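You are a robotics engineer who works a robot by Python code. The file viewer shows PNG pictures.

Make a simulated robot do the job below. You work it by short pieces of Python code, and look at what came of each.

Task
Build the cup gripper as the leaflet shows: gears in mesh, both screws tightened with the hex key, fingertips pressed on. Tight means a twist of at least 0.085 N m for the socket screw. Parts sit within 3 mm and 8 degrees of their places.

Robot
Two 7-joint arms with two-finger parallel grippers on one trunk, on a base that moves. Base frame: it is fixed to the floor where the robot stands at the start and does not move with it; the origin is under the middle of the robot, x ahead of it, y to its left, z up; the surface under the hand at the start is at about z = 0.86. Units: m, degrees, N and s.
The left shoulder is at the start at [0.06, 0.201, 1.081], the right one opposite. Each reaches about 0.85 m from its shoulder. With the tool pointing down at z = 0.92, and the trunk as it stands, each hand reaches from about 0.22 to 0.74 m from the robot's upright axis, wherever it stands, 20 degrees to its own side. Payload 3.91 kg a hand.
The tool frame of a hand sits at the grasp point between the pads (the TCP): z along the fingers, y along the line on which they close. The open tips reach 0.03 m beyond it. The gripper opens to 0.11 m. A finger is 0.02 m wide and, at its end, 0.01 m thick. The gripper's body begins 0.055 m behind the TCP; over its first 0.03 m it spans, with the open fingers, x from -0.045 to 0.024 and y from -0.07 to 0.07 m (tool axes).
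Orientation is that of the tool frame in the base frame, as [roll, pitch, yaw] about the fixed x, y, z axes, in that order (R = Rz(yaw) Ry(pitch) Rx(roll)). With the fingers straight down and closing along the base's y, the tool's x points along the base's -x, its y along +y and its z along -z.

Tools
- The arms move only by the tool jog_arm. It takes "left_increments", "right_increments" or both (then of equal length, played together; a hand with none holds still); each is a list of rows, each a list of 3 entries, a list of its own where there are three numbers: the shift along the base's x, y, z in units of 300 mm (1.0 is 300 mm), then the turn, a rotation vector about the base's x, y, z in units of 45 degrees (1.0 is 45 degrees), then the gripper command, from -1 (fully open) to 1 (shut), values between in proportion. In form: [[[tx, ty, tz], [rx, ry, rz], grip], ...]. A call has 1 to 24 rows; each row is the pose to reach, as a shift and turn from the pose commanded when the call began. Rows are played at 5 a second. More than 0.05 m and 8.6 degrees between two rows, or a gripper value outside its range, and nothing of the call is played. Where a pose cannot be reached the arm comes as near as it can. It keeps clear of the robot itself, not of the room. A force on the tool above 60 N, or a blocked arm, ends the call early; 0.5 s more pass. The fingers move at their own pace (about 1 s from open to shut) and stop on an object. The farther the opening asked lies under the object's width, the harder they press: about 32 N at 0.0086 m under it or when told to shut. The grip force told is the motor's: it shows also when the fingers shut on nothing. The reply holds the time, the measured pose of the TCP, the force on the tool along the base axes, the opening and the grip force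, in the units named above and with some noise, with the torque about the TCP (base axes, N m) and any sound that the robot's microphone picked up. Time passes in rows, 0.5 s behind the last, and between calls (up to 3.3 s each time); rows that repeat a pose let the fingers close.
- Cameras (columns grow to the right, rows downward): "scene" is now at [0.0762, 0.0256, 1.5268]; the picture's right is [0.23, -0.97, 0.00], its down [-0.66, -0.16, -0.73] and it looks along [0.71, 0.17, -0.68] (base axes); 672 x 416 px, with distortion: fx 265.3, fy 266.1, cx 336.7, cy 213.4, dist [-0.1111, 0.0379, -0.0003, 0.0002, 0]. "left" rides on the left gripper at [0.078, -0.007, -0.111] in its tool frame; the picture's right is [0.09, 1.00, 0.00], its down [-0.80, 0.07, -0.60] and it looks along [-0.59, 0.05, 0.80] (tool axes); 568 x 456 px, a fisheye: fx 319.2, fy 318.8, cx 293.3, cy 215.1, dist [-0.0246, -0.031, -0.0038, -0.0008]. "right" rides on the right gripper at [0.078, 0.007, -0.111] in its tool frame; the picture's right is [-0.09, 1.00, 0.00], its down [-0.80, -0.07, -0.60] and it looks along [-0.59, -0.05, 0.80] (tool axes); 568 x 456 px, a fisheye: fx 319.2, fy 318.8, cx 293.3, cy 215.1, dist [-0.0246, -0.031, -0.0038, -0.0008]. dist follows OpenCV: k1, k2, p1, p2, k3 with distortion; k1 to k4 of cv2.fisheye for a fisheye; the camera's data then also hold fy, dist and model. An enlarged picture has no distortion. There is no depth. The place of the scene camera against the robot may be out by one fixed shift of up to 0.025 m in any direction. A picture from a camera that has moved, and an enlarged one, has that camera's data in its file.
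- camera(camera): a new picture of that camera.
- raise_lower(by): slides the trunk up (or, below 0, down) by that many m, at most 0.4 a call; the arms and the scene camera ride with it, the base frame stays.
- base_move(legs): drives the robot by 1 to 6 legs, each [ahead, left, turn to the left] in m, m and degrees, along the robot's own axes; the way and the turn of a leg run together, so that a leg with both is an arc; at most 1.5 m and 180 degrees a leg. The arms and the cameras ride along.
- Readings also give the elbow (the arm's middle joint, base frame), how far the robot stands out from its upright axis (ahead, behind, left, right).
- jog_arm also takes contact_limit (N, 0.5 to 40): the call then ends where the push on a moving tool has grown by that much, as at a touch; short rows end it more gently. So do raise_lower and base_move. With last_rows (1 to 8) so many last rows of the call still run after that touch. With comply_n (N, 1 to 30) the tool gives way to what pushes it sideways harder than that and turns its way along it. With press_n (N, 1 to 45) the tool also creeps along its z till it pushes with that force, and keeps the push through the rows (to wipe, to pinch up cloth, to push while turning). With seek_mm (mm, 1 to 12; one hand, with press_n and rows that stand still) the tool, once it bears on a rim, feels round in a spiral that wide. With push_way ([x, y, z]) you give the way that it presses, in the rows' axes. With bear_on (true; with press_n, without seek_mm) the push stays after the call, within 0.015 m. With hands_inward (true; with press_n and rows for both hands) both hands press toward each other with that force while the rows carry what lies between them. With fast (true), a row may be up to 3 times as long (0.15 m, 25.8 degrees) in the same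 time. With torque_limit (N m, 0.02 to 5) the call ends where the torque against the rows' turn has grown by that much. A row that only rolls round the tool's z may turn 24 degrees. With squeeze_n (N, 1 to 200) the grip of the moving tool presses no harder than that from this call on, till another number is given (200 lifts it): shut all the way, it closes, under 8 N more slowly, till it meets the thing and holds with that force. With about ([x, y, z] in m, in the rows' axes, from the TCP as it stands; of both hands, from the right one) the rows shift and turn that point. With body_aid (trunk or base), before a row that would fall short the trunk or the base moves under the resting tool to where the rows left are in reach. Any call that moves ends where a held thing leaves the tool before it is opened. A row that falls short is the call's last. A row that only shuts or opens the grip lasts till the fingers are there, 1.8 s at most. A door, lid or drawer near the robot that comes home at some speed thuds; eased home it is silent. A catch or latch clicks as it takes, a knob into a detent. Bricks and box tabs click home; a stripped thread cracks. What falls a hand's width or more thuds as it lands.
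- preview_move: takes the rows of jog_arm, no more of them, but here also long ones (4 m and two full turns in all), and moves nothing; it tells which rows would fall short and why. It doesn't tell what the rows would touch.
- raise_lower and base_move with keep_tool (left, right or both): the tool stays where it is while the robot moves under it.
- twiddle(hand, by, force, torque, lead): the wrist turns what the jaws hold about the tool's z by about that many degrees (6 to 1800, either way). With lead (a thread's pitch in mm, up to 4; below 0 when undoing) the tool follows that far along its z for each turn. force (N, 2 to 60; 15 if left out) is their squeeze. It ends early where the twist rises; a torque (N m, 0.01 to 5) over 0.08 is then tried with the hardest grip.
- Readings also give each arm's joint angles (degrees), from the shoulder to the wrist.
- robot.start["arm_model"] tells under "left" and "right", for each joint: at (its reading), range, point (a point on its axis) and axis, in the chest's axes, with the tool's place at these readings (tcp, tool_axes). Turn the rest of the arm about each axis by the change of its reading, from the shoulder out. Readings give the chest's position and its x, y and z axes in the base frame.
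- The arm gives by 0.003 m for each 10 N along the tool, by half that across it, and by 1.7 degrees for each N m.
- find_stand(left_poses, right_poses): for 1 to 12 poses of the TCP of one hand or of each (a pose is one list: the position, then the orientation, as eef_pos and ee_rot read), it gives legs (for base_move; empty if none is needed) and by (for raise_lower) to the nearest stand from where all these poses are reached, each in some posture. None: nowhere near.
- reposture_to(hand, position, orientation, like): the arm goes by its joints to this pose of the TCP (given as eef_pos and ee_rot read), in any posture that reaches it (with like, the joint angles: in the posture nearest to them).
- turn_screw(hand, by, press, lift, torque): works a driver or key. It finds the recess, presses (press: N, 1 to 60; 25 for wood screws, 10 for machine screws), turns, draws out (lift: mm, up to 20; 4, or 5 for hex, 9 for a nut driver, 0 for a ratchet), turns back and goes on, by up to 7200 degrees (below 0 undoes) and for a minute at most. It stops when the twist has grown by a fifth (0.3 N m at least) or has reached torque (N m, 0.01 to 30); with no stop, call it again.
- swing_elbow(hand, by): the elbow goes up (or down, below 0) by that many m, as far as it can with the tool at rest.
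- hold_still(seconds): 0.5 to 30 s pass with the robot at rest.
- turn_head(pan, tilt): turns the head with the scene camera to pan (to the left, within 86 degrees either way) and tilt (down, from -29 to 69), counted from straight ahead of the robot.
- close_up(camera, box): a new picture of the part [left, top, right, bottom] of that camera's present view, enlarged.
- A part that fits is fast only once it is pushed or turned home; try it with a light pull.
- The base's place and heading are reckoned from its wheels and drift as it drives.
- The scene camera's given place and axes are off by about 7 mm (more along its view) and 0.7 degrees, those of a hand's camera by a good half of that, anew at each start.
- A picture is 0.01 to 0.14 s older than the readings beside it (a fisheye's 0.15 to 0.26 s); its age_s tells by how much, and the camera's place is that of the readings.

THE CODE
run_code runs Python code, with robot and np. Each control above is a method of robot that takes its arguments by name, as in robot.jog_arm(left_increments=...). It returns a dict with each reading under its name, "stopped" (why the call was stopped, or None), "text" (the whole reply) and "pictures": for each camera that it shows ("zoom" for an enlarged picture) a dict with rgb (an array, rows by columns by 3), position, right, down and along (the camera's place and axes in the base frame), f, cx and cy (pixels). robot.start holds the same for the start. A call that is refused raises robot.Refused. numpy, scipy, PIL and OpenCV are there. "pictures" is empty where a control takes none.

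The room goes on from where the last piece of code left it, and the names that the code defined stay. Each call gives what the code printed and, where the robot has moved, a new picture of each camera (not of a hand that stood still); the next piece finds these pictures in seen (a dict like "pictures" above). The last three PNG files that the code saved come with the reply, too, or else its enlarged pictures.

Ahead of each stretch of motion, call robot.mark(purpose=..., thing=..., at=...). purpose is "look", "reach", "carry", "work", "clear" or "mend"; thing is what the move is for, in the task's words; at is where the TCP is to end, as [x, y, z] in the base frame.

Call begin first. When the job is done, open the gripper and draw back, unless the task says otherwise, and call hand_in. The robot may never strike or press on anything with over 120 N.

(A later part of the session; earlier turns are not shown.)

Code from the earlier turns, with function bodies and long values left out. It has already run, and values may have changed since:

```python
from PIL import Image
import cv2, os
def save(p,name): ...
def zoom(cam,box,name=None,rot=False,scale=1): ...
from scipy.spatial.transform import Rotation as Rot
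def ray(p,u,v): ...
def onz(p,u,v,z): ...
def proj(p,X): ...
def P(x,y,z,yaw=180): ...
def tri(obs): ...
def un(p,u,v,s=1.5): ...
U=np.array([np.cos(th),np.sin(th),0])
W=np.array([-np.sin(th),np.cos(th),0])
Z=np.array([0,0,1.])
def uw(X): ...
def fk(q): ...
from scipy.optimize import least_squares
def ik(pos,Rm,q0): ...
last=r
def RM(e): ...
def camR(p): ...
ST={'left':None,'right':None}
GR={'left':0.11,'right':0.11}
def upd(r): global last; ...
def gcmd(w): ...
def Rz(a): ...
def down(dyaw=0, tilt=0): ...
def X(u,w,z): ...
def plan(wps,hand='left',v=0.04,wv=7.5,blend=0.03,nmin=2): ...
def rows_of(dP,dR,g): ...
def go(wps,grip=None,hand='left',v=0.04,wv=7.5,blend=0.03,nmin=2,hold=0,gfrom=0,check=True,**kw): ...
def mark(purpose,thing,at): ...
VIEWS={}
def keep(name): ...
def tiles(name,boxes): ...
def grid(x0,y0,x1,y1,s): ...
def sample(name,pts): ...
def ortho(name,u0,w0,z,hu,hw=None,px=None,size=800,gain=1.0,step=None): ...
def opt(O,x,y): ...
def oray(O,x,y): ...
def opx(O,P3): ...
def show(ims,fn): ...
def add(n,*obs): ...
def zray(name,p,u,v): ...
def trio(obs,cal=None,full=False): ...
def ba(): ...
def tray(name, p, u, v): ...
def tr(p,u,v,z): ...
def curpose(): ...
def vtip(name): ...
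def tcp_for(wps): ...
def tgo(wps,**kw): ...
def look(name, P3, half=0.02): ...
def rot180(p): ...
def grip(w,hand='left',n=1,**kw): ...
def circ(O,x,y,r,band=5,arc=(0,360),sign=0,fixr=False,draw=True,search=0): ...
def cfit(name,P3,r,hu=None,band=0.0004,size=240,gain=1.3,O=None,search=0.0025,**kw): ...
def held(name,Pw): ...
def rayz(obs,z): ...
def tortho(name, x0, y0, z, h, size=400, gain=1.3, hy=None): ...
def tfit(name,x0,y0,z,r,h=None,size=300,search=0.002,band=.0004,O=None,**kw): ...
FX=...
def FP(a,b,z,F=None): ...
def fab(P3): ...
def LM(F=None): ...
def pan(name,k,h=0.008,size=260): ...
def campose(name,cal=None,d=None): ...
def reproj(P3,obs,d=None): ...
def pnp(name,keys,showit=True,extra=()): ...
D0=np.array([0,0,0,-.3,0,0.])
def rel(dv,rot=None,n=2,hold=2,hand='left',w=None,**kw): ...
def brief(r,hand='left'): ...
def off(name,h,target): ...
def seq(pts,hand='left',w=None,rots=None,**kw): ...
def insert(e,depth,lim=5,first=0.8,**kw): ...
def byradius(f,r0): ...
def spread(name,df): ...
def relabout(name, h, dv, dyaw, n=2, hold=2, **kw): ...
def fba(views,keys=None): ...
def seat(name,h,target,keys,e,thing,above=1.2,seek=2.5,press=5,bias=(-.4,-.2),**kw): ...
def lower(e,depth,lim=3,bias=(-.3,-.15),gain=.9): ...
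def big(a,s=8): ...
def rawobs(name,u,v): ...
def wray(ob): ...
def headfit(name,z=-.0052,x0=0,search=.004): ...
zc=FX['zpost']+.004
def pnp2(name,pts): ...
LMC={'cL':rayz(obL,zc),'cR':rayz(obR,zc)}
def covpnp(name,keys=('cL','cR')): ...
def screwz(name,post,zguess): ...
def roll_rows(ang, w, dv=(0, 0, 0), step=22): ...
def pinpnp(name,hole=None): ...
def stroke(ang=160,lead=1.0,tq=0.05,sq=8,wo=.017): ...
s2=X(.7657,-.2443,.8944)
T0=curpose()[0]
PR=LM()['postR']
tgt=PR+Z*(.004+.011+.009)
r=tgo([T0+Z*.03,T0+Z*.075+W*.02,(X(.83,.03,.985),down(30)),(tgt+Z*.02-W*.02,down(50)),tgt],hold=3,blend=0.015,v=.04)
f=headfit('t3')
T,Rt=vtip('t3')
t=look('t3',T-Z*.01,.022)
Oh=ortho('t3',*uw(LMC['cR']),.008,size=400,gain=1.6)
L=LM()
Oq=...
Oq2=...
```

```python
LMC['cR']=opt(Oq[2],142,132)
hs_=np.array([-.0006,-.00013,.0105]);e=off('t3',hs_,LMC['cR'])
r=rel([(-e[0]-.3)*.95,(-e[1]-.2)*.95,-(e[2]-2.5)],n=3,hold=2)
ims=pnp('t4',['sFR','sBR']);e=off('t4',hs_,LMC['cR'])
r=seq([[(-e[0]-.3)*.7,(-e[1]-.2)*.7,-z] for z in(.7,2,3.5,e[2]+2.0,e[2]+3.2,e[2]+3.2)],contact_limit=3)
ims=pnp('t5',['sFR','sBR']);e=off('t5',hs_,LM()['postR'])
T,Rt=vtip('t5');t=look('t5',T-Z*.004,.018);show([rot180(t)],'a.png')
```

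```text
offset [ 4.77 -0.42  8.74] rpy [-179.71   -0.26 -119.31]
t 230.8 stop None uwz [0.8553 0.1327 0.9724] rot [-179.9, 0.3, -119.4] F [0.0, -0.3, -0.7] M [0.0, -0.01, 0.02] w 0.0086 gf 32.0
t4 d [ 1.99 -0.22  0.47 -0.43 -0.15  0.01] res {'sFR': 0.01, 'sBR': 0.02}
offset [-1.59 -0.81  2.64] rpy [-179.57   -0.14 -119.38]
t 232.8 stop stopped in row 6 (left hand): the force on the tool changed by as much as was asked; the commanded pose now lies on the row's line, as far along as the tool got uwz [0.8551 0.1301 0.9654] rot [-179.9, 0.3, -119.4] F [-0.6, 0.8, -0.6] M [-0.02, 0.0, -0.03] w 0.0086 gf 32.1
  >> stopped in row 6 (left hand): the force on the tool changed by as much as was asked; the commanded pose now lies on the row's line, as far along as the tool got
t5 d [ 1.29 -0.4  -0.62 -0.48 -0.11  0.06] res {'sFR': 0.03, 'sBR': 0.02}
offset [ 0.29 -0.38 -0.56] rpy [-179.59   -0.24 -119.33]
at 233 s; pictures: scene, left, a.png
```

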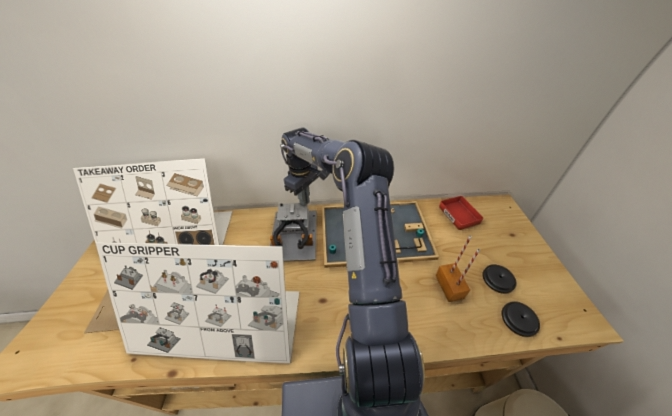

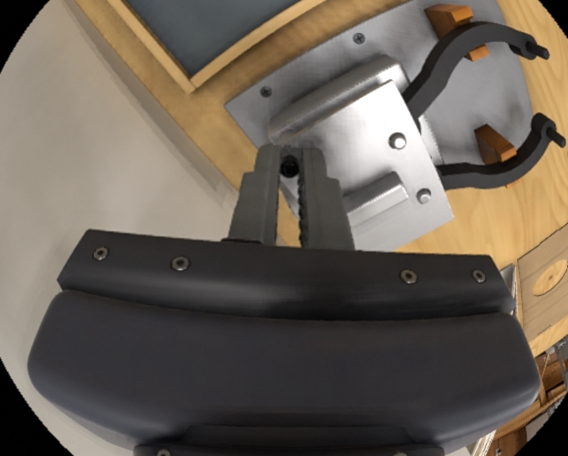

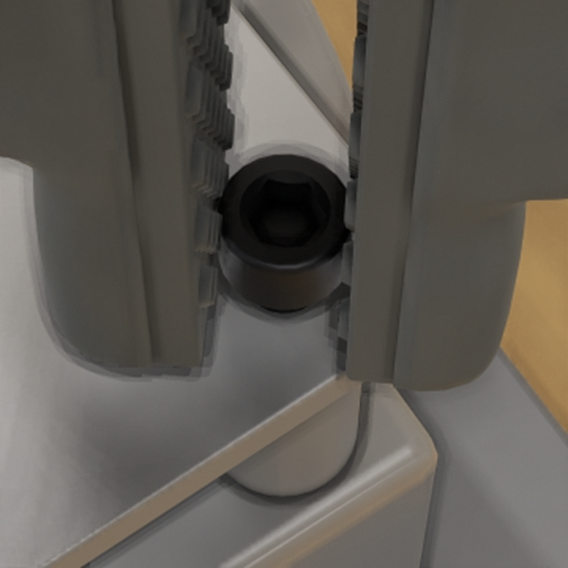

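```python
mark('work','screw into the right post',ST['left'][0]-Z*.005)
def stroke(ang=160,back=None,lead=1.0,tq=0.05,sq=8,wo=.017,pre=0.):
    back=ang if back is None else back
    z=ST['left'][1][:,2];n=int(np.ceil(ang/23));s=np.arange(1,n+1)/n;m=int(np.ceil(back/23));s2=np.arange(1,m+1)/m;dz=lead*ang/360/1000
    dP=np.r_[[z*pre],s[:,None]*z*dz+z*pre,[z*(dz+pre)],np.repeat([z*(dz+pre)],m,0)]
    dR=np.radians(np.r_[0,s*ang,ang,ang-s2*back])[:,None]*z
    g=np.r_[np.zeros(n+1),np.full(m+1,wo)]
    r=upd(robot.jog_arm(left_increments=rows_of(dP,dR,g),torque_limit=tq,squeeze_n=sq));brief(r);GR['left']=wo if r['left_grip_width']>.013 else 0.
    return r
r=stroke(140,155,pre=.0008,sq=12)
ims=[];f=headfit('t6',z=-.004);ims.append(f['O']['im'][40:400,70:330])
if not r['stopped']:
    r=stroke(155);f=headfit('t6',z=-.004);ims.append(f['O']['im'][40:400,70:330])
show(ims,'a.png')
ims=pnp('t6',['sFR','sBR']);f,Q=screwz('t6','postR',.942)
```

```text
t 237.6 stop None uwz [0.8547 0.1315 0.963 ] rot [-179.9, 0.2, -104.5] F [0.3, -0.7, -0.2] M [0.04, -0.04, 0.03] w 0.0173 gf 0.0
head [-1.4502 -0.3706 -4.    ] 4.948124325430231
t 242.5 stop None uwz [0.855  0.1311 0.9636] rot [-179.9, 0.1, -103.9] F [1.2, 0.9, 0.2] M [0.0, 0.0, -0.02] w 0.0165 gf 0.0
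head [-1.8581  0.6311 -4.    ] 4.861555069640471
t6 d [ 1.63 -0.54 -0.32 -0.5  -0.05 -1.48] res {'sFR': 0.04, 'sBR': 0.04}
head top z 941.6 above cover 9.66 lateral 0.55 r 4.81 in tool [-1.28  0.57 -4.97]
at 243 s; pictures: scene, left, a.png
```

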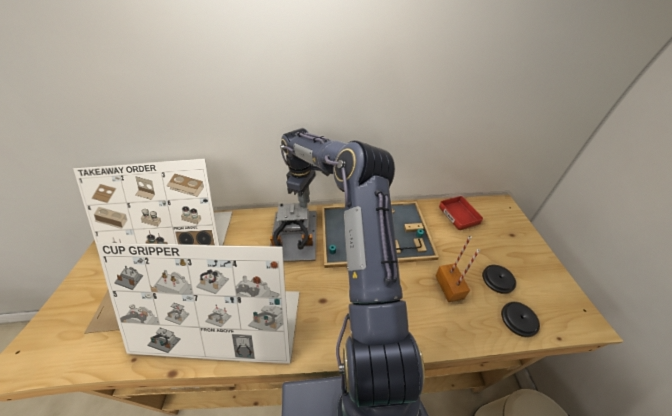

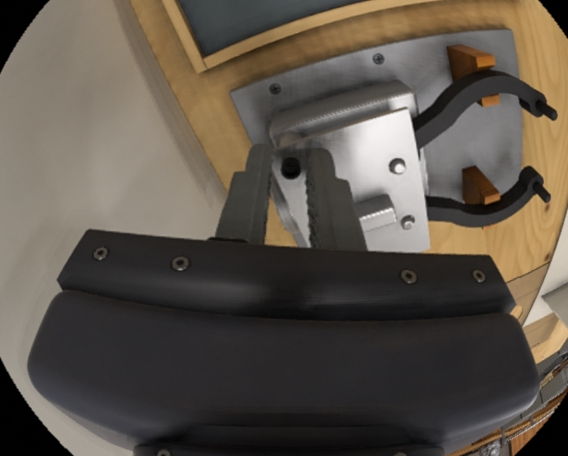

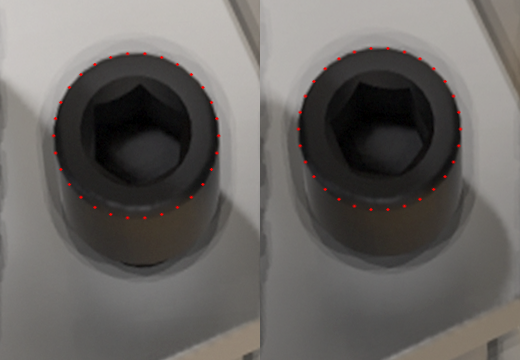

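```python
for i in range(5):
    r=stroke(155)
    if r['stopped']: break
ims=pnp('t7',['sFR','sBR']);f,Q=screwz('t7','postR',.940);f2=headfit('t7',z=-.004);show([f['O'],f2['O']],'a.png')
```

```text
t 247.2 stop None uwz [0.8548 0.1327 0.9619] rot [-179.9, 0.0, -104.0] F [-0.5, 1.0, -0.1] M [0.0, 0.0, 0.01] w 0.0174 gf 0.1
t 252.1 stop None uwz [0.8554 0.1305 0.961 ] rot [-180.0, 0.2, -104.2] F [0.3, 0.1, -0.1] M [0.03, -0.01, -0.03] w 0.0173 gf 0.1
t 257.0 stop None uwz [0.8555 0.1308 0.9628] rot [180.0, 0.2, -104.0] F [-0.3, -0.3, -0.3] M [0.04, 0.01, -0.01] w 0.0174 gf 0.1
t 261.9 stop None uwz [0.8549 0.1305 0.9614] rot [-179.9, 0.5, -103.8] F [-0.8, -0.6, -0.4] M [0.0, -0.02, -0.02] w 0.0168 gf 0.1
t 266.8 stop None uwz [0.8558 0.1319 0.9609] rot [-180.0, 0.1, -104.0] F [0.0, -0.8, 0.5] M [-0.03, 0.03, 0.01] w 0.017 gf 0.0
t7 d [ 1.21 -0.01 -1.45 -0.44 -0.05 -1.15] res {'sFR': 0.05, 'sBR': 0.05}
head top z 939.1 above cover 7.16 lateral 0.56 r 4.83 in tool [-0.85  0.3  -5.94]
head [-1.9377  0.4076 -4.    ] 4.934435851519779
at 267 s; pictures: scene, a.png
```

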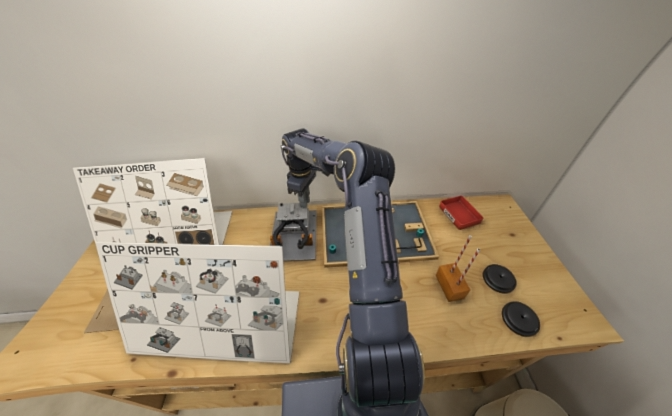

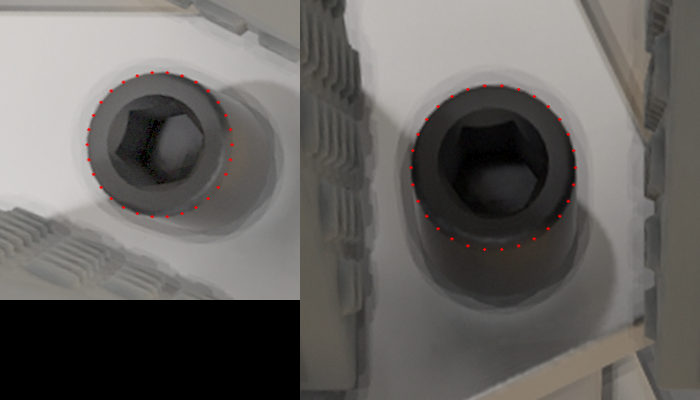

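```python
for i in range(6):
    r=stroke(155,lead=0.)
    if r['stopped']: break
f2=headfit('t8',z=-.004);show([f2['O']],'a.png')
```

```text
t 271.5 stop None uwz [0.8561 0.1312 0.9598] rot [-179.9, 0.1, -103.9] F [-0.2, 0.2, 0.0] M [0.0, 0.01, -0.02] w 0.017 gf 0.1
t 276.4 stop None uwz [0.8554 0.1315 0.9608] rot [-179.9, 0.3, -104.2] F [-0.7, -0.8, 0.3] M [-0.01, -0.03, -0.01] w 0.0171 gf 0.1
t 281.5 stop None uwz [0.8547 0.1314 0.9607] rot [180.0, 0.2, -104.4] F [0.3, 0.5, 0.8] M [-0.04, 0.0, -0.01] w 0.017 gf 0.1
t 286.2 stop None uwz [0.8545 0.1305 0.9622] rot [-179.8, 0.1, -104.1] F [-0.1, 0.9, 0.5] M [0.01, 0.02, 0.0] w 0.0171 gf 0.0
t 291.2 stop None uwz [0.8549 0.1307 0.961 ] rot [180.0, 0.3, -104.2] F [0.1, -0.1, 0.1] M [-0.02, -0.03, -0.01] w 0.0166 gf 0.1
t 293.8 stop stopped in row 5 (left hand): the torque grew by the amount asked; the commanded pose is now the measured one uwz [0.8541 0.1314 0.9612] rot [180.0, -0.2, -163.6] F [0.3, 1.6, -0.6] M [0.02, 0.0, 0.01] w 0.0094 gf 12.0
  >> stopped in row 5 (left hand): the torque grew by the amount asked; the commanded pose is now the measured one
head [-1.1999 -0.066  -4.    ] 4.739170723139294
at 294 s; pictures: scene, left, a.png
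```

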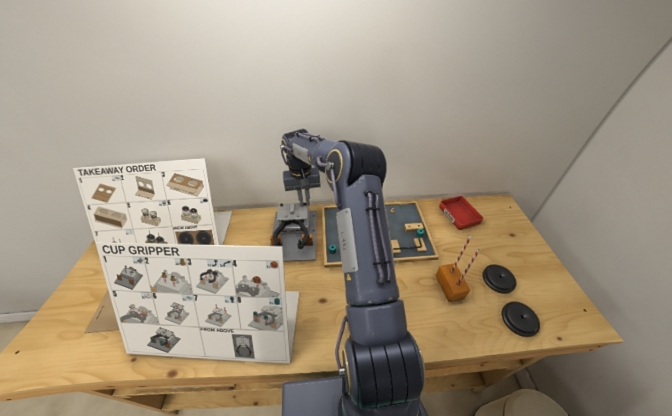

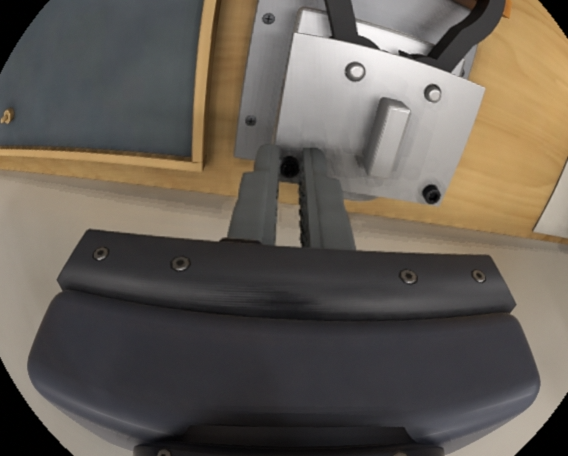

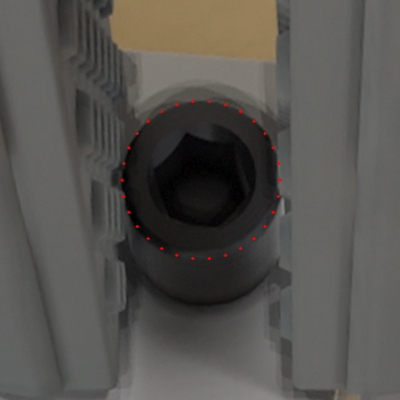

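```python
mark('clear','screw',ST['left'][0]+Z*.04)
r=seq([[0,0,0]],w=.020,squeeze_n=200)
ims=pnp('u0',['sFR','sBR'])
zh_=zc+.0055
HS={k:FP(FX['apost'],b,zh_) for k,b in(('L',.04),('R',-.04))}
look('u0',list(HS.values()),.007)
Ou=[ortho('u0',*uw(P_),.007,size=560,gain=2.6) for P_ in HS.values()];show(Ou,'a.png')
Ok=[ortho(v,.695,-.188,.8845,.035,.06,size=1000,gain=1.6) for v in('v1','t1')]
Image.fromarray(np.concatenate([o['im'] for o in Ok],0)).save('b.png')
```

```text
t 294.4 stop None uwz [0.8556 0.1314 0.9621] rot [179.9, -0.2, -163.7] F [0.6, -0.8, -0.4] M [0.0, -0.01, 0.01] w 0.0204 gf 0.0
u0 d [-0.26  0.41 -0.49 -0.36  0.11  0.02] res {'sFR': 0.01, 'sBR': 0.01}
at 294 s; pictures: scene, left, a.png, b.png
```

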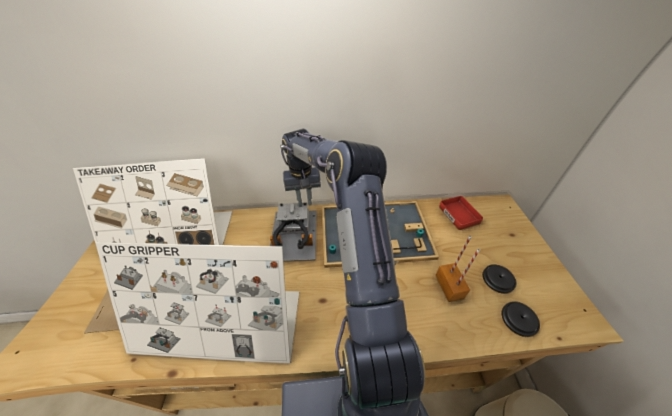

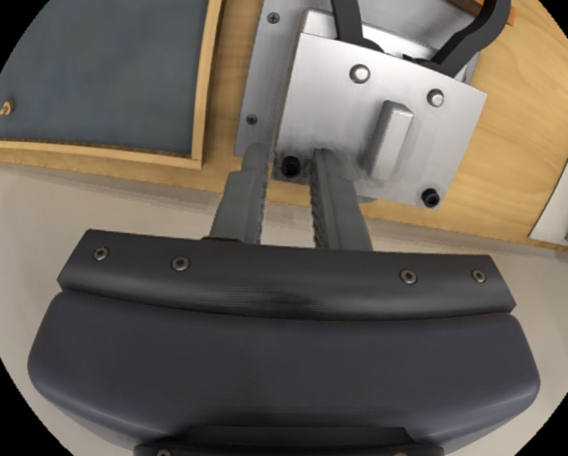

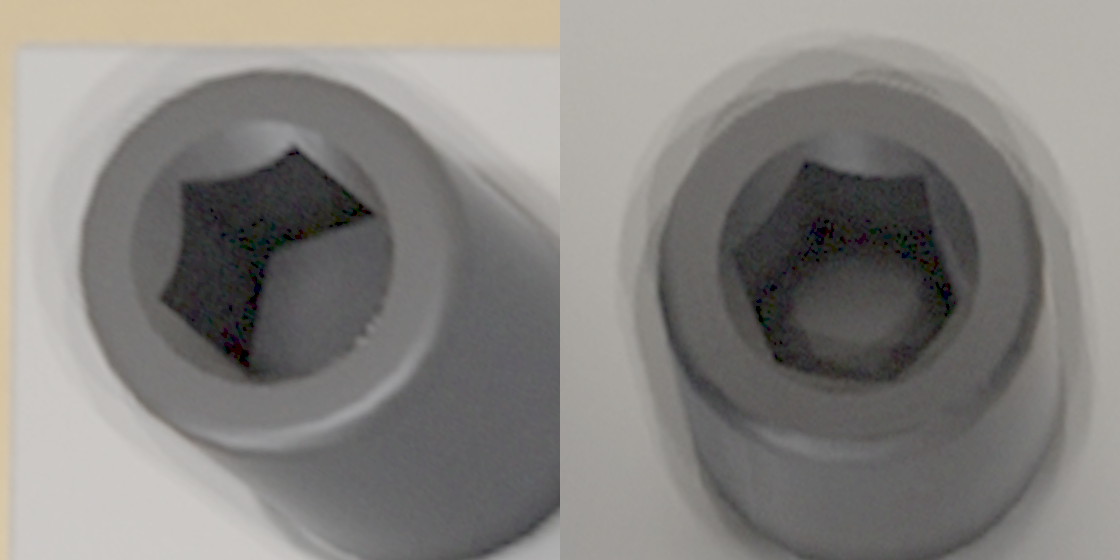

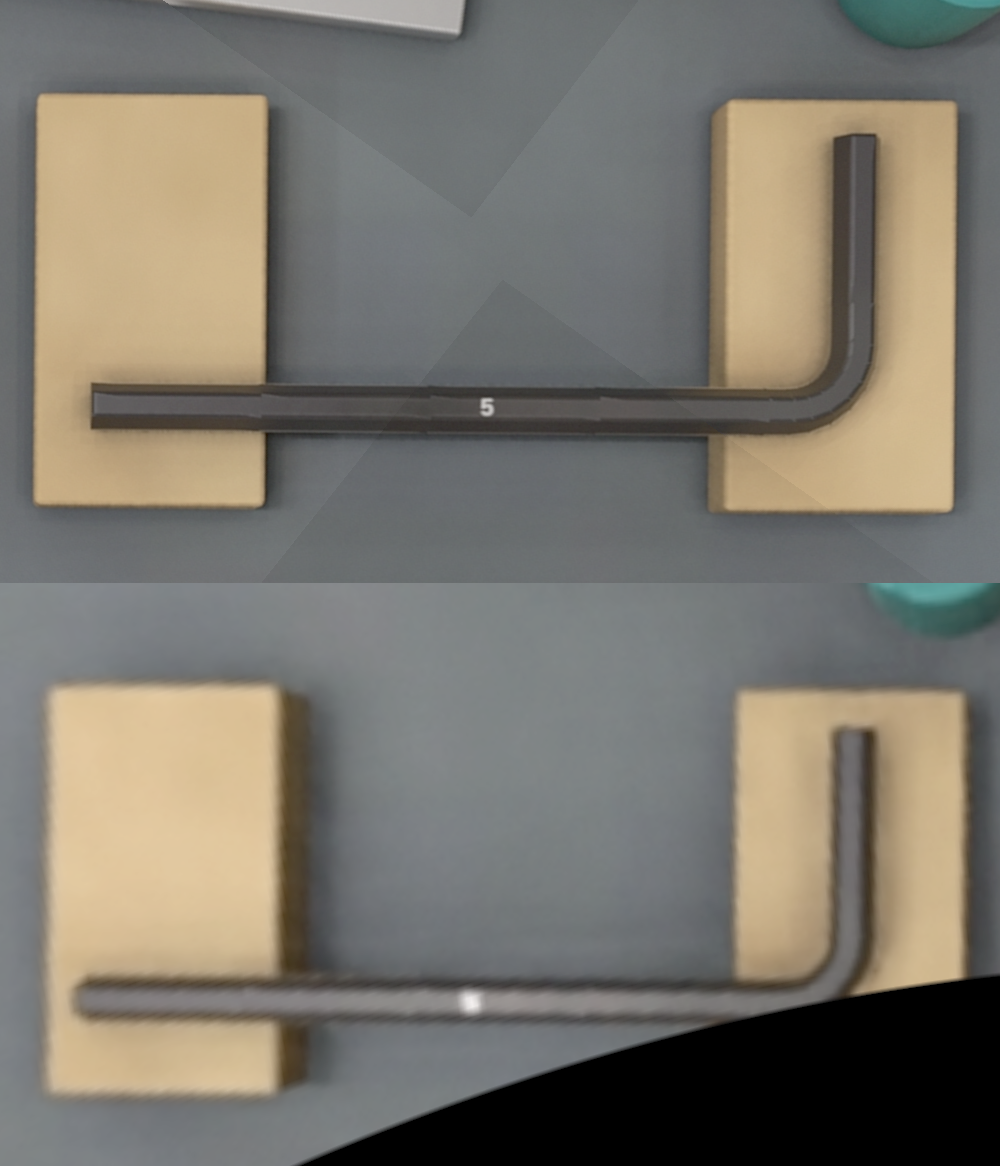

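```python
SOCK={'L':19.3,'R':50.4}
print('label',uw(trio([oray(Ok[0],487,408),oray(Ok[1],471,419)])),'block',uw(trio([oray(Ok[0],728,100),oray(Ok[1],737,106)])))
CH=np.array(last['chest position']);CA=np.array(last['chest axes']).T
def armpose(P3,Rm,q0):
    q,e=ik(CA.T@(P3-CH),CA.T@Rm,np.array(q0,float));pts=fk(q)[2];return q,e,np.array([CH+CA@p for p in pts])
def segd(p,a,b):
    t=np.clip((p-a)@(b-a)/((b-a)@(b-a)),0,1);return np.linalg.norm(a+t*(b-a)-p)
OBST={'straw1':X(.563,-.273,1.065),'straw2':X(.523,-.276,1.065),'straw1m':X(.563,-.273,1.0),'leaf':X(.52,.148,1.12),'cup':X(.447,-.028,.98)}
def clear(P3,Rm,q0):
    q,e,pts=armpose(P3,Rm,q0);S,E,Wr=pts[1],pts[3],pts[5]
    print(q.round(0),round(e,1),'elbow',uw(E).round(3),'wrist',uw(Wr).round(3),{k:round(min(segd(p,S,E),segd(p,E,Wr),segd(p,Wr,P3)),3) for k,p in OBST.items()});return q
Rk=down(-90.6,45);print(uw(Rk[:,0]),uw(Rk[:,2]))
kt=X(.680,-.196,.8828)
for q0 in([60,30,-15,80,0,70,-70],[40,45,-40,80,30,80,-70],[30,50,20,70,-30,80,-70]): clear(kt-Rk[:,2]*.028,Rk,q0)
for dy in(40,0,-30):
    Rs=down(dy,-45);clear(HS['L']+Z*.06-Rs[:,2]*.03,Rs,[100,30,-10,70,15,50,-30])
T0=curpose()[0]
tgo([T0+Z*.04,(X(.76,-.05,1.0),down(-45,20)),(kt+Z*.075,Rk)],check='only',wv=8.3)
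```

```text
label [ 0.6801 -0.186   0.8879] block [ 0.7177 -0.216   0.8825]
[0.0074 0.7071 0.7071] [ 0.0074  0.7071 -0.7071]
[ 28.  46. -29.  75. -26.  80. -37.] 0.0 elbow [ 0.495 -0.221  1.258] wrist [ 0.678 -0.361  1.048] {'straw1': np.float64(0.085), 'straw2': np.float64(0.109), 'straw1m': np.float64(0.119), 'leaf': np.float64(0.269), 'cup': np.float64(0.172)}
[ 13.  59. -62.  75.   0.  76. -55.] 0.0 elbow [ 0.43  -0.288  1.222] wrist [ 0.678 -0.361  1.048] {'straw1': np.float64(0.08), 'straw2': np.float64(0.091), 'straw1m': np.float64(0.119), 'leaf': np.float64(0.273), 'cup': np.float64(0.175)}
[ 40.  44.  -8.  75. -39.  86. -29.] 0.0 elbow [ 0.531 -0.182  1.257] wrist [ 0.678 -0.361  1.048] {'straw1': np.float64(0.088), 'straw2': np.float64(0.118), 'straw1m': np.float64(0.119), 'leaf': np.float64(0.258), 'cup': np.float64(0.168)}
[ 67.  23. -51.  91.  22.  13.   9.] 0.0 elbow [ 0.523 -0.054  1.331] wrist [0.731 0.107 1.164] {'straw1': np.float64(0.316), 'straw2': np.float64(0.302), 'straw1m': np.float64(0.35), 'leaf': np.float64(0.197), 'cup': np.float64(0.176)}
[121.  19.  -1.  90.  74.  31. -87.] 0.0 elbow [0.498 0.053 1.346] wrist [0.693 0.214 1.164] {'straw1': np.float64(0.359), 'straw2': np.float64(0.339), 'straw1m': np.float64(0.377), 'leaf': np.float64(0.15), 'cup': np.float64(0.177)}
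[ 129.   30.    1.   73.   65.   61. -101.] 0.0 elbow [0.521 0.102 1.31 ] wrist [0.715 0.297 1.164] {'straw1': np.float64(0.364), 'straw2': np.float64(0.343), 'straw1m': np.float64(0.378), 'leaf': np.float64(0.156), 'cup': np.float64(0.176)}
16 every row is in reach
at 294 s; pictures: scene
```

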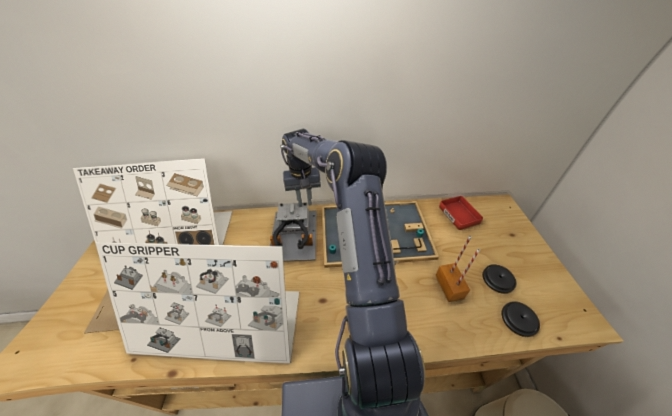

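```python
mark('reach','hex key',kt-Rk[:,2]*.03)
r=tgo([T0+Z*.04,(X(.76,-.05,1.0),down(-45,20)),(kt+Z*.06,Rk)],wv=8.3,hold=3,blend=.03)
print(last['left_joint angles'],uw(last['left_elbow']))
clear(kt-Rk[:,2]*.028,Rk,last['left_joint angles'])
look('k1',[X(.68,-.145,.886),X(.68,-.185,.886),X(.69,-.225,.886)],.025)
O=ortho('k1',.695,-.188,.8865,.035,.06,size=1000,gain=1.6);show([O],'a.png');OK1=O
sz=zoom('scene',[400,190,520,290],'b.png')
```

```text
t 298.3 stop None uwz [ 0.6759 -0.2168  0.9605] rot [179.9, -44.8, 100.4] F [0.3, -0.7, 0.3] M [-0.01, 0.04, 0.01] w 0.0204 gf 0.1
   tip [ 0.6768 -0.1964  0.941 ] err mm [-3.1673 -0.4217 -1.7811] rpy [179.99 -44.93 100.33]
[32.6, 37.5, -16.3, 76.2, -34.6, 89.0, -33.7] [ 0.5026 -0.1783  1.2928]
[ 35.  44. -16.  75. -34.  83. -32.] 0.0 elbow [ 0.517 -0.198  1.259] wrist [ 0.678 -0.361  1.048] {'straw1': np.float64(0.087), 'straw2': np.float64(0.114), 'straw1m': np.float64(0.119), 'leaf': np.float64(0.263), 'cup': np.float64(0.17)}
at 298 s; pictures: scene, left, a.png, b.png
```

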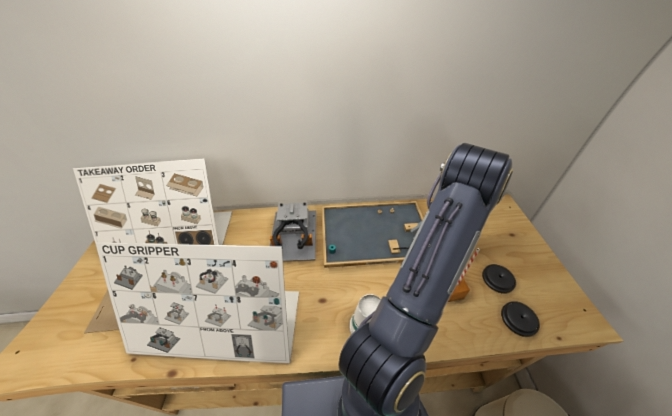

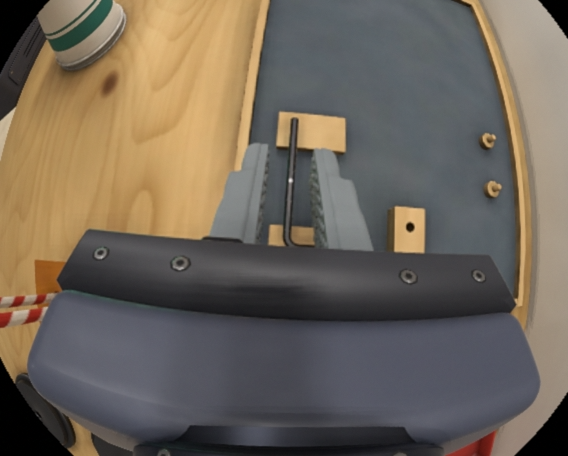

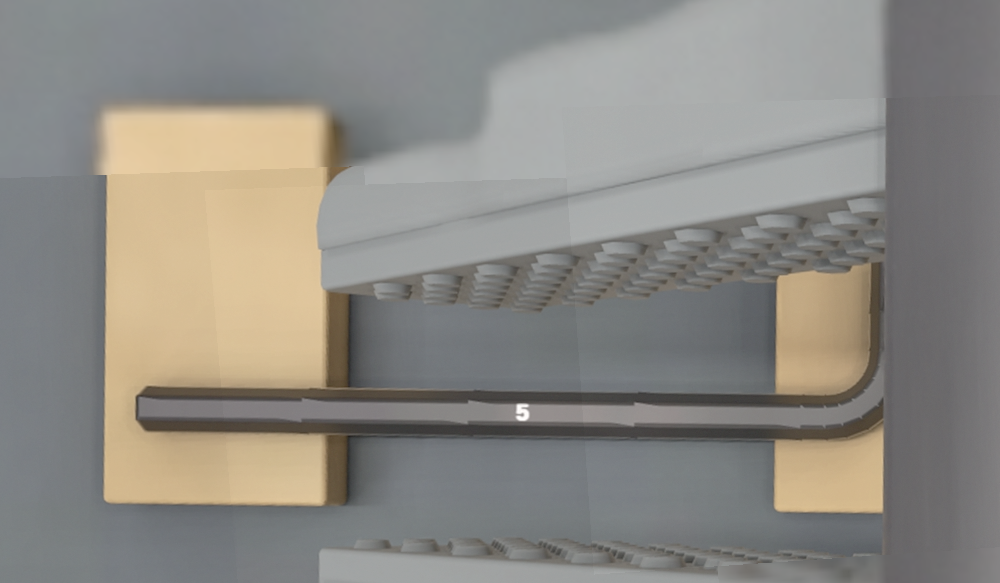

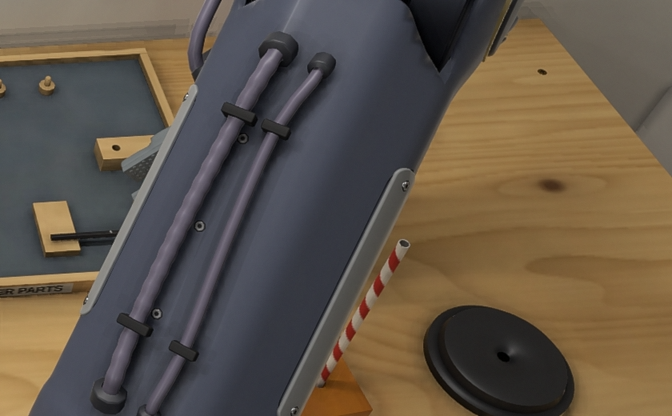

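```python
r=seq([[3.9*s,-6*s,-z] for s,z in((.4,6),(.8,18),(1,32),(1,43),(1,48))])
r=seq([[0,0,-z] for z in(4,8,11,13)],contact_limit=3)
print(last['left_joint angles'],uw(last['left_elbow']));T,Rt=curpose();print(uw(T))
look('k2',[T+W*.04,T,T-W*.02],.022)
O=ortho('k2',T@U,T@W+.015,T[2]+.004,.025,.055,size=1000,gain=1.6);show([O],'a.png');print(O['px'],O['u1'],O['w1'],O['z'])
cz=zoom('left',[0,230,150,380],'b.png',rot=True)
```

```text
t 299.7 stop None uwz [ 0.6812 -0.2208  0.9111] rot [179.9, -44.8, 100.5] F [-0.5, 0.3, -0.1] M [0.01, 0.03, -0.02] w 0.0204 gf 0.1
t 301.1 stop None uwz [ 0.6815 -0.22    0.9007] rot [179.9, -44.8, 100.5] F [-0.3, 0.6, 0.5] M [0.0, 0.01, 0.01] w 0.0204 gf 0.1
[35.1, 45.0, -16.1, 74.1, -33.8, 83.6, -31.7] [ 0.5152 -0.1989  1.2585]
[ 0.6826 -0.1998  0.8813]
0.00011 0.707577882688788 -0.12983986442906664 0.8852932708156498
at 301 s; pictures: scene, left, a.png, b.png
```

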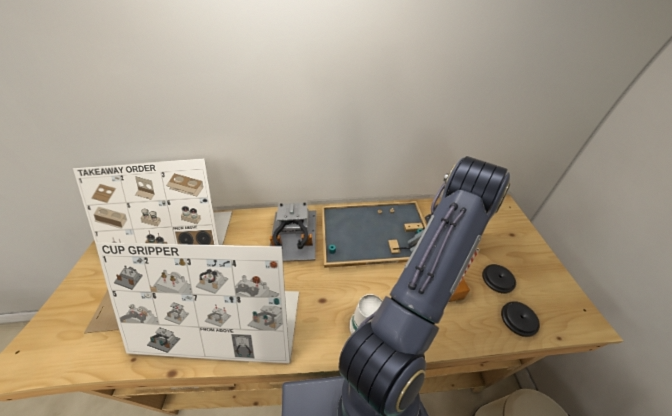

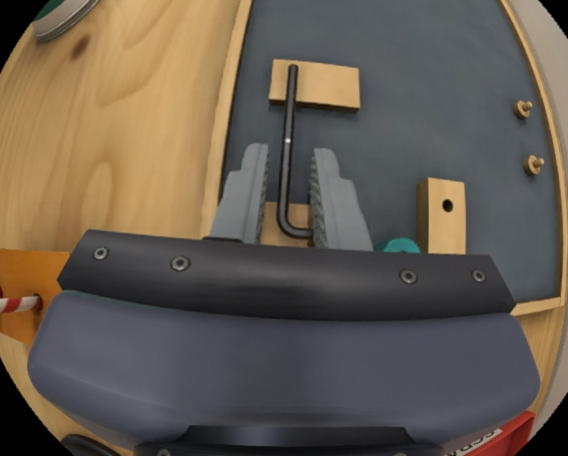

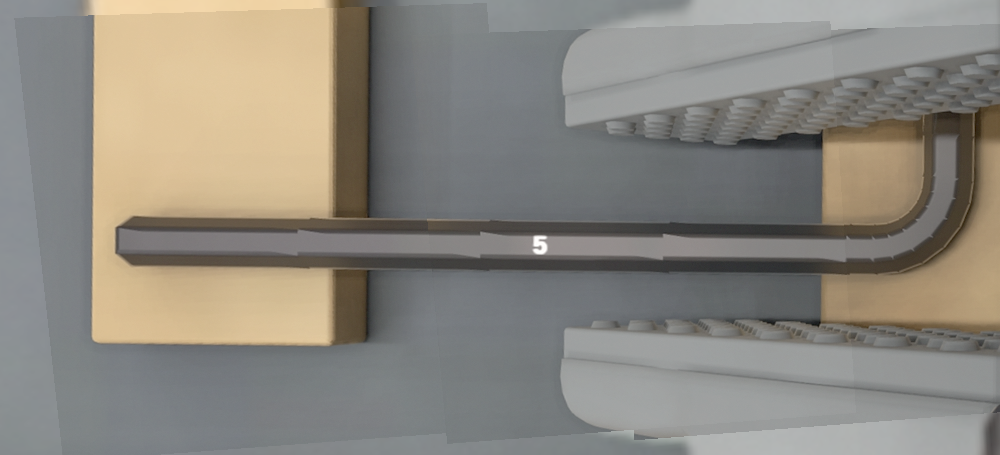

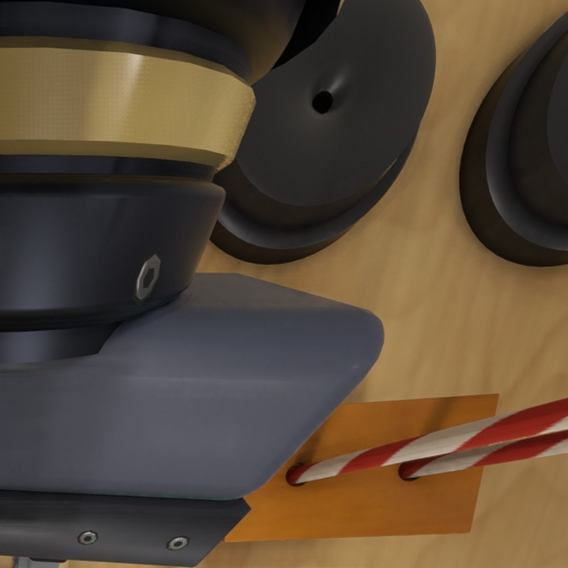

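```python
r=seq([[-1.8,0,0]]*2)
r=grip(0.0)
T,Rt=curpose();KEYPICK=(T.copy(),Rt.copy());KEYTCP=(ST['left'][0].copy(),ST['left'][1].copy())
assert 0.002<r['left_grip_width']<0.008
look('k3',[T+W*.04,T,T-W*.02],.022)
O=ortho('k3',T@U,T@W+.015,T[2]+.004,.025,.055,size=1000,gain=1.6);OK3=O
mark('carry','hex key to the left screw',HS['L']+Z*.09)
r=tgo([T+Z*.03,T+Z*.11+U*.02+W*.03],hold=1,v=.03)
T,Rt=curpose();look('k4',[T+W*.04,T,T-W*.02],.022)
O2_=ortho('k4',T@U,T@W+.015,T[2]+.004,.025,.055,size=1000,gain=1.6)
Image.fromarray(np.concatenate([O['im'],O2_['im']],0)).save('a.png')
```

```text
t 301.6 stop None uwz [ 0.6787 -0.2203  0.8996] rot [179.9, -44.8, 100.4] F [-0.5, 0.1, 0.3] M [-0.02, 0.01, -0.02] w 0.0204 gf 0.1
t 302.3 stop None uwz [ 0.6791 -0.2216  0.8993] rot [-180.0, -44.8, 100.3] F [0.0, -1.0, 0.4] M [0.01, 0.02, -0.02] w 0.0049 gf 31.4
t 303.9 stop None uwz [ 0.7003 -0.1923  1.01  ] rot [-180.0, -44.9, 100.4] F [-0.3, 0.2, 0.8] M [-0.01, 0.0, 0.0] w 0.0049 gf 31.7
   tip [ 0.7011 -0.172   0.9911] err mm [ 1.3245 -2.5026  0.0665] rpy [-179.77  -44.97  100.18]
at 304 s; pictures: scene, left, a.png
```

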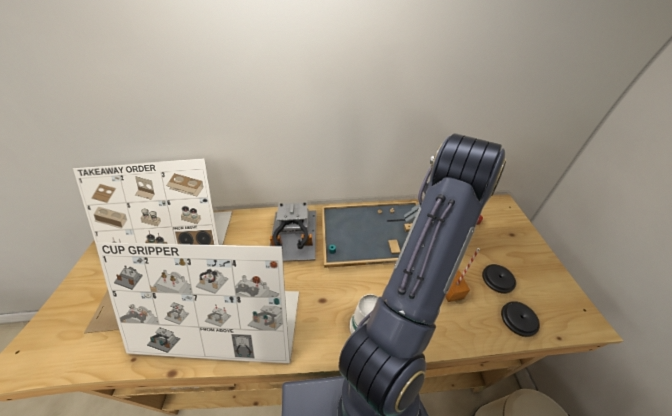

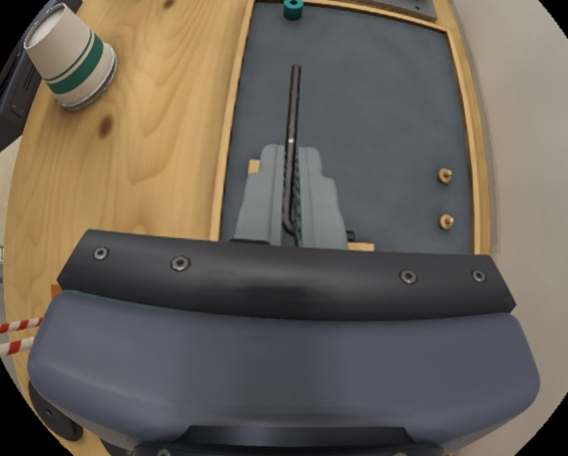

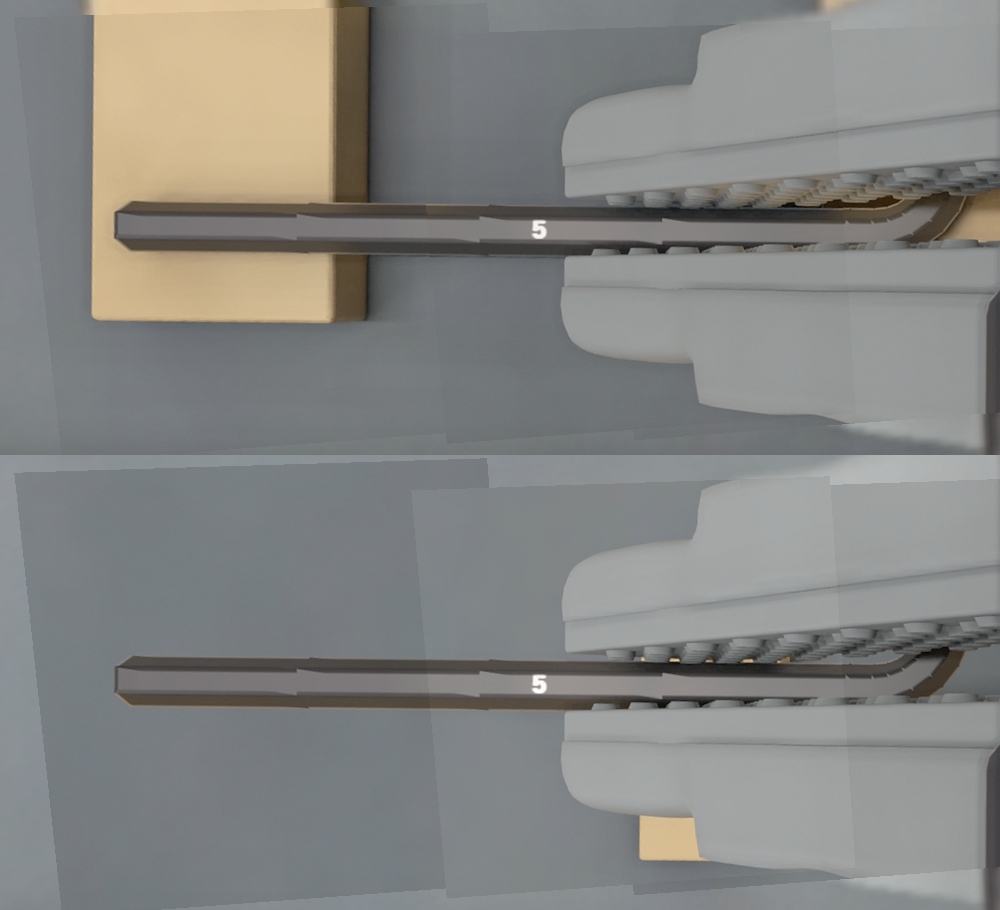

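```python
T3,Rt3=vtip('k3')
ktop=rayz(oray(OK3,115,226),T3[2]+.0044);kb=rayz(oray(OK3,840,230.5),T3[2]+.0044)
hk=Rt3.T@(ktop-Z*.0025-T3);dk=Rt3.T@(ktop-kb);dk/=np.linalg.norm(dk);sk=Rt3.T@np.cross(ktop-kb,Z);sk/=np.linalg.norm(sk)
print(hk*1000,dk,sk)
def keyR(theta):
    A=np.array([dk,sk,np.cross(dk,sk)]).T;s=Rz(theta)@W;B=np.array([-Z,s,np.cross(-Z,s)]).T;return B@A.T
RL=keyR(19.3);print(Rot.from_matrix(RL@down(19.3,-45).T).as_rotvec(degrees=True))
tgt=HS['L']+Z*.014-RL@hk;print(uw(tgt))
wps=[(X(.77,.0,1.05),down(-35,0)),(tgt+Z*.03-W*.03,down(8,-36)),(tgt,RL)]
pv=tgo(wps,check='only',wv=8.3,blend=.03)
```

```text
[41.6508 -0.3127 38.9686] [ 0.7071 -0.0004  0.7071] [ 0.0016  1.     -0.001 ]
[ 0.0174  0.0134 -0.1063]
[0.8604 0.2148 1.0084]
19 every row is in reach
at 304 s; pictures: scene
```

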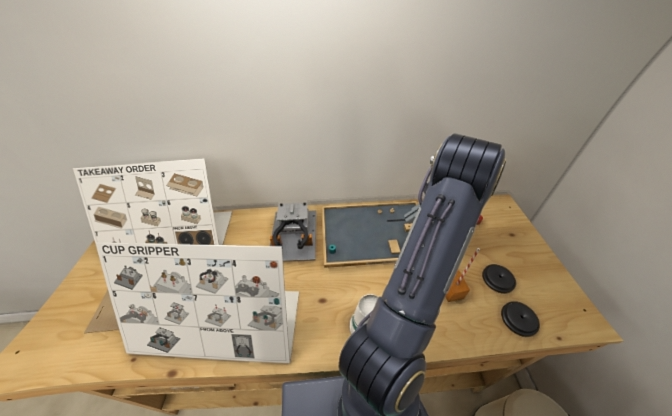

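```python
mark('carry','hex key to the left screw',tgt-RL[:,2]*.027)
r=tgo(wps,wv=8.3,blend=.03,hold=3)
print(last['left_joint angles'],uw(last['left_elbow']))
t=look('k5',HS['L']+Z*.006,.02);sz=zoom('scene',[266,180,316,225]);show([rot180(t),sz['rgb']],'a.png')
```

```text
t 308.4 stop None uwz [0.8396 0.2091 1.0282] rot [-180.0, 45.2, -150.0] F [0.3, -0.6, 0.0] M [-0.01, -0.04, -0.02] w 0.0049 gf 31.9
   tip [0.857  0.2186 1.0102] err mm [-3.4776  3.8313  1.7775] rpy [ 179.98   45.11 -150.11]
[94.9, 16.3, -24.6, 93.4, 69.7, 17.6, -62.5] [0.4965 0.0036 1.3525]
at 308 s; pictures: scene, left, a.png
```

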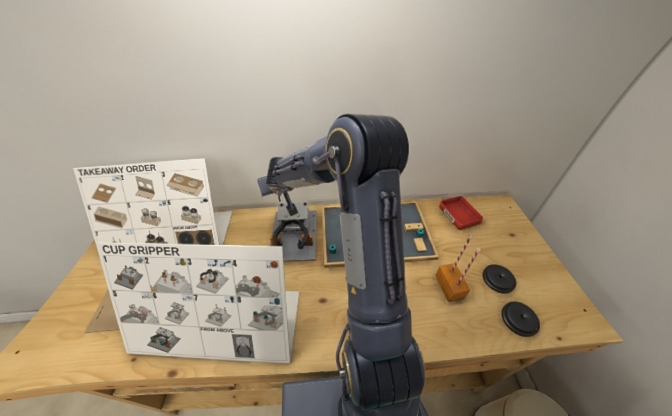

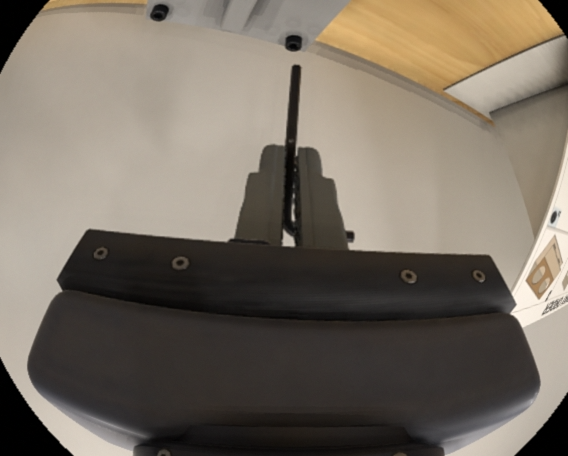

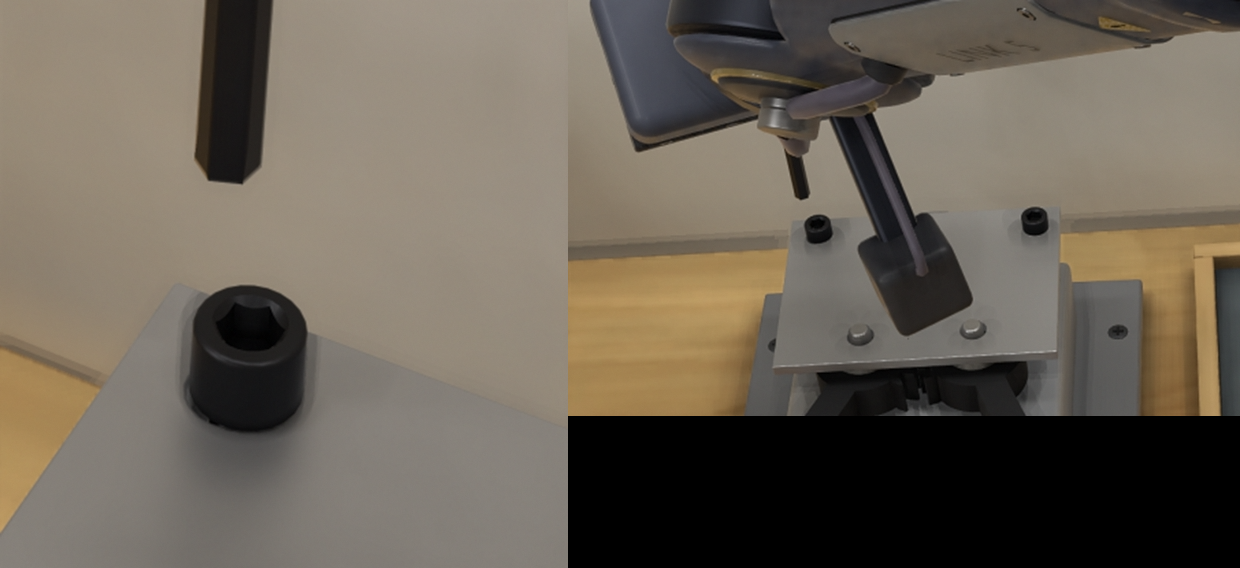

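```python
HS={'L':rayz(oray(Ou[0],263,251),.9382),'R':rayz(oray(Ou[1],289,260),.9382)};print({k:fab(v)*1000 for k,v in HS.items()})
def keyview(name,keys='LR',search=.005):
    VIEWS.get(name,{}).pop('d',None)
    look(name,[HS[k] for k in keys],.010)
    return [ortho(name,*uw(HS[k]),.011,size=440,gain=2.6) for k in keys]
Oh=keyview('k5');
T,Rt=vtip('k5');kt_=T+Rt@hk;look('k5',kt_,.008)
def sideview(name,P3,h=.008,size=440,gain=2.4):
    # rectified on the upright plane through P3 that faces the camera
    o,Rc=campose(name);n=(P3-o)*[1,1,0];n/=np.linalg.norm(n);r_=np.cross(n,Z);px=2*h/size;g=(np.arange(size)+.5)*px-h
    pts=P3+g[None,:,None]*r_-g[:,None,None]*Z
    return dict(im=np.ascontiguousarray((255*(sample(name,pts)/255.)**(1/gain)).astype(np.uint8)),P=P3,r=r_,n=n,px=px,h=h,name=name)
Sv=sideview('k5',kt_);cv2.drawMarker(Sv['im'],(220,220),(255,0,0),cv2.MARKER_CROSS,12,1)
show(Oh+[Sv],'a.png')
```

```text
{'L': array([ 53.0479,  39.8983, 938.2   ]), 'R': array([ 52.8454, -40.3125, 938.2   ])}
at 308 s; pictures: a.png
```

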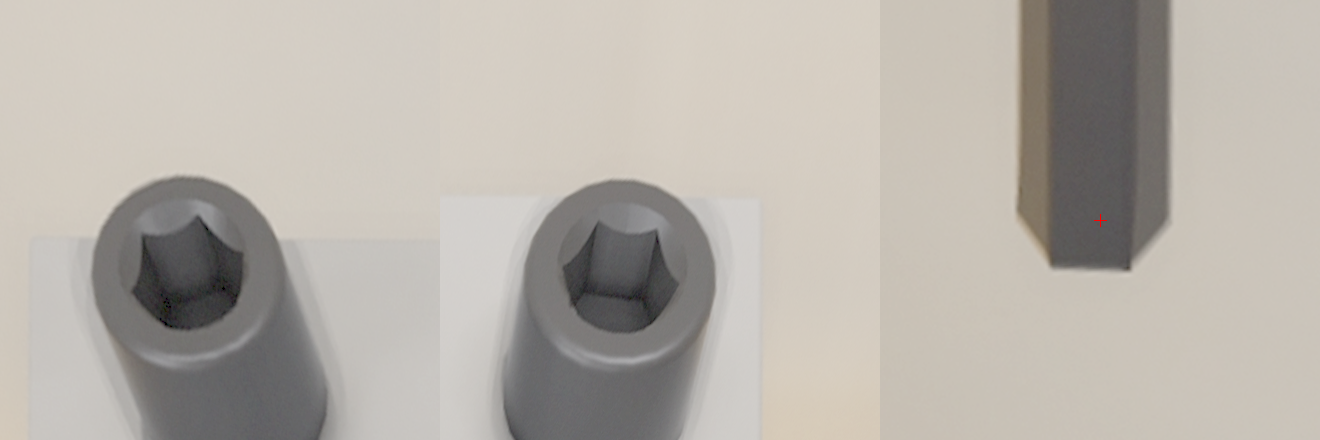

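```python
def kpnp(name,pts):
    VIEWS[name].pop('d',None)
    def f(d): return np.concatenate([reproj(P3,o,d)/.08 for P3,o in pts]+[(d-D0)/np.array([3,3,3,.4,.4,.4])])
    s=least_squares(f,D0);VIEWS[name]['d']=s.x;print(name,'d',s.x.round(2),[round(float(np.linalg.norm(reproj(P3,o,s.x))),2) for P3,o in pts])
T,Rt=vtip('k5');hk=hk+Rt.T@(Sv['r']*-.0002+Z*.0001)
kpnp('k5',[(HS['L'],oray(Oh[0],182.5,263.5)),(HS['R'],oray(Oh[1],184,267))])
e=off('k5',hk,HS['L']);print('key axis',uw(vtip('k5')[1]@dk))
r=rel([-e[0],-e[1],-(e[2]-3.5)],n=4,hold=3)
Oh=keyview('k6');T,Rt=vtip('k6');t=look('k6',HS['L']+Z*.002,.012);show(Oh+[rot180(t)],'a.png')
```

```text
k5 d [ 2.45 -0.28  0.1  -0.28 -0.02 -0.18] [0.01, 0.01]
offset [-1.27  2.48 14.88] rpy [-179.67   44.99 -150.04]
key axis [ 0.0013 -0.0043 -1.    ]
t 310.1 stop None uwz [0.8439 0.2082 1.0159] rot [-180.0, 45.2, -150.0] F [-0.1, 0.0, -0.1] M [0.04, 0.01, 0.01] w 0.0049 gf 32.3
at 310 s; pictures: scene, left, a.png
```

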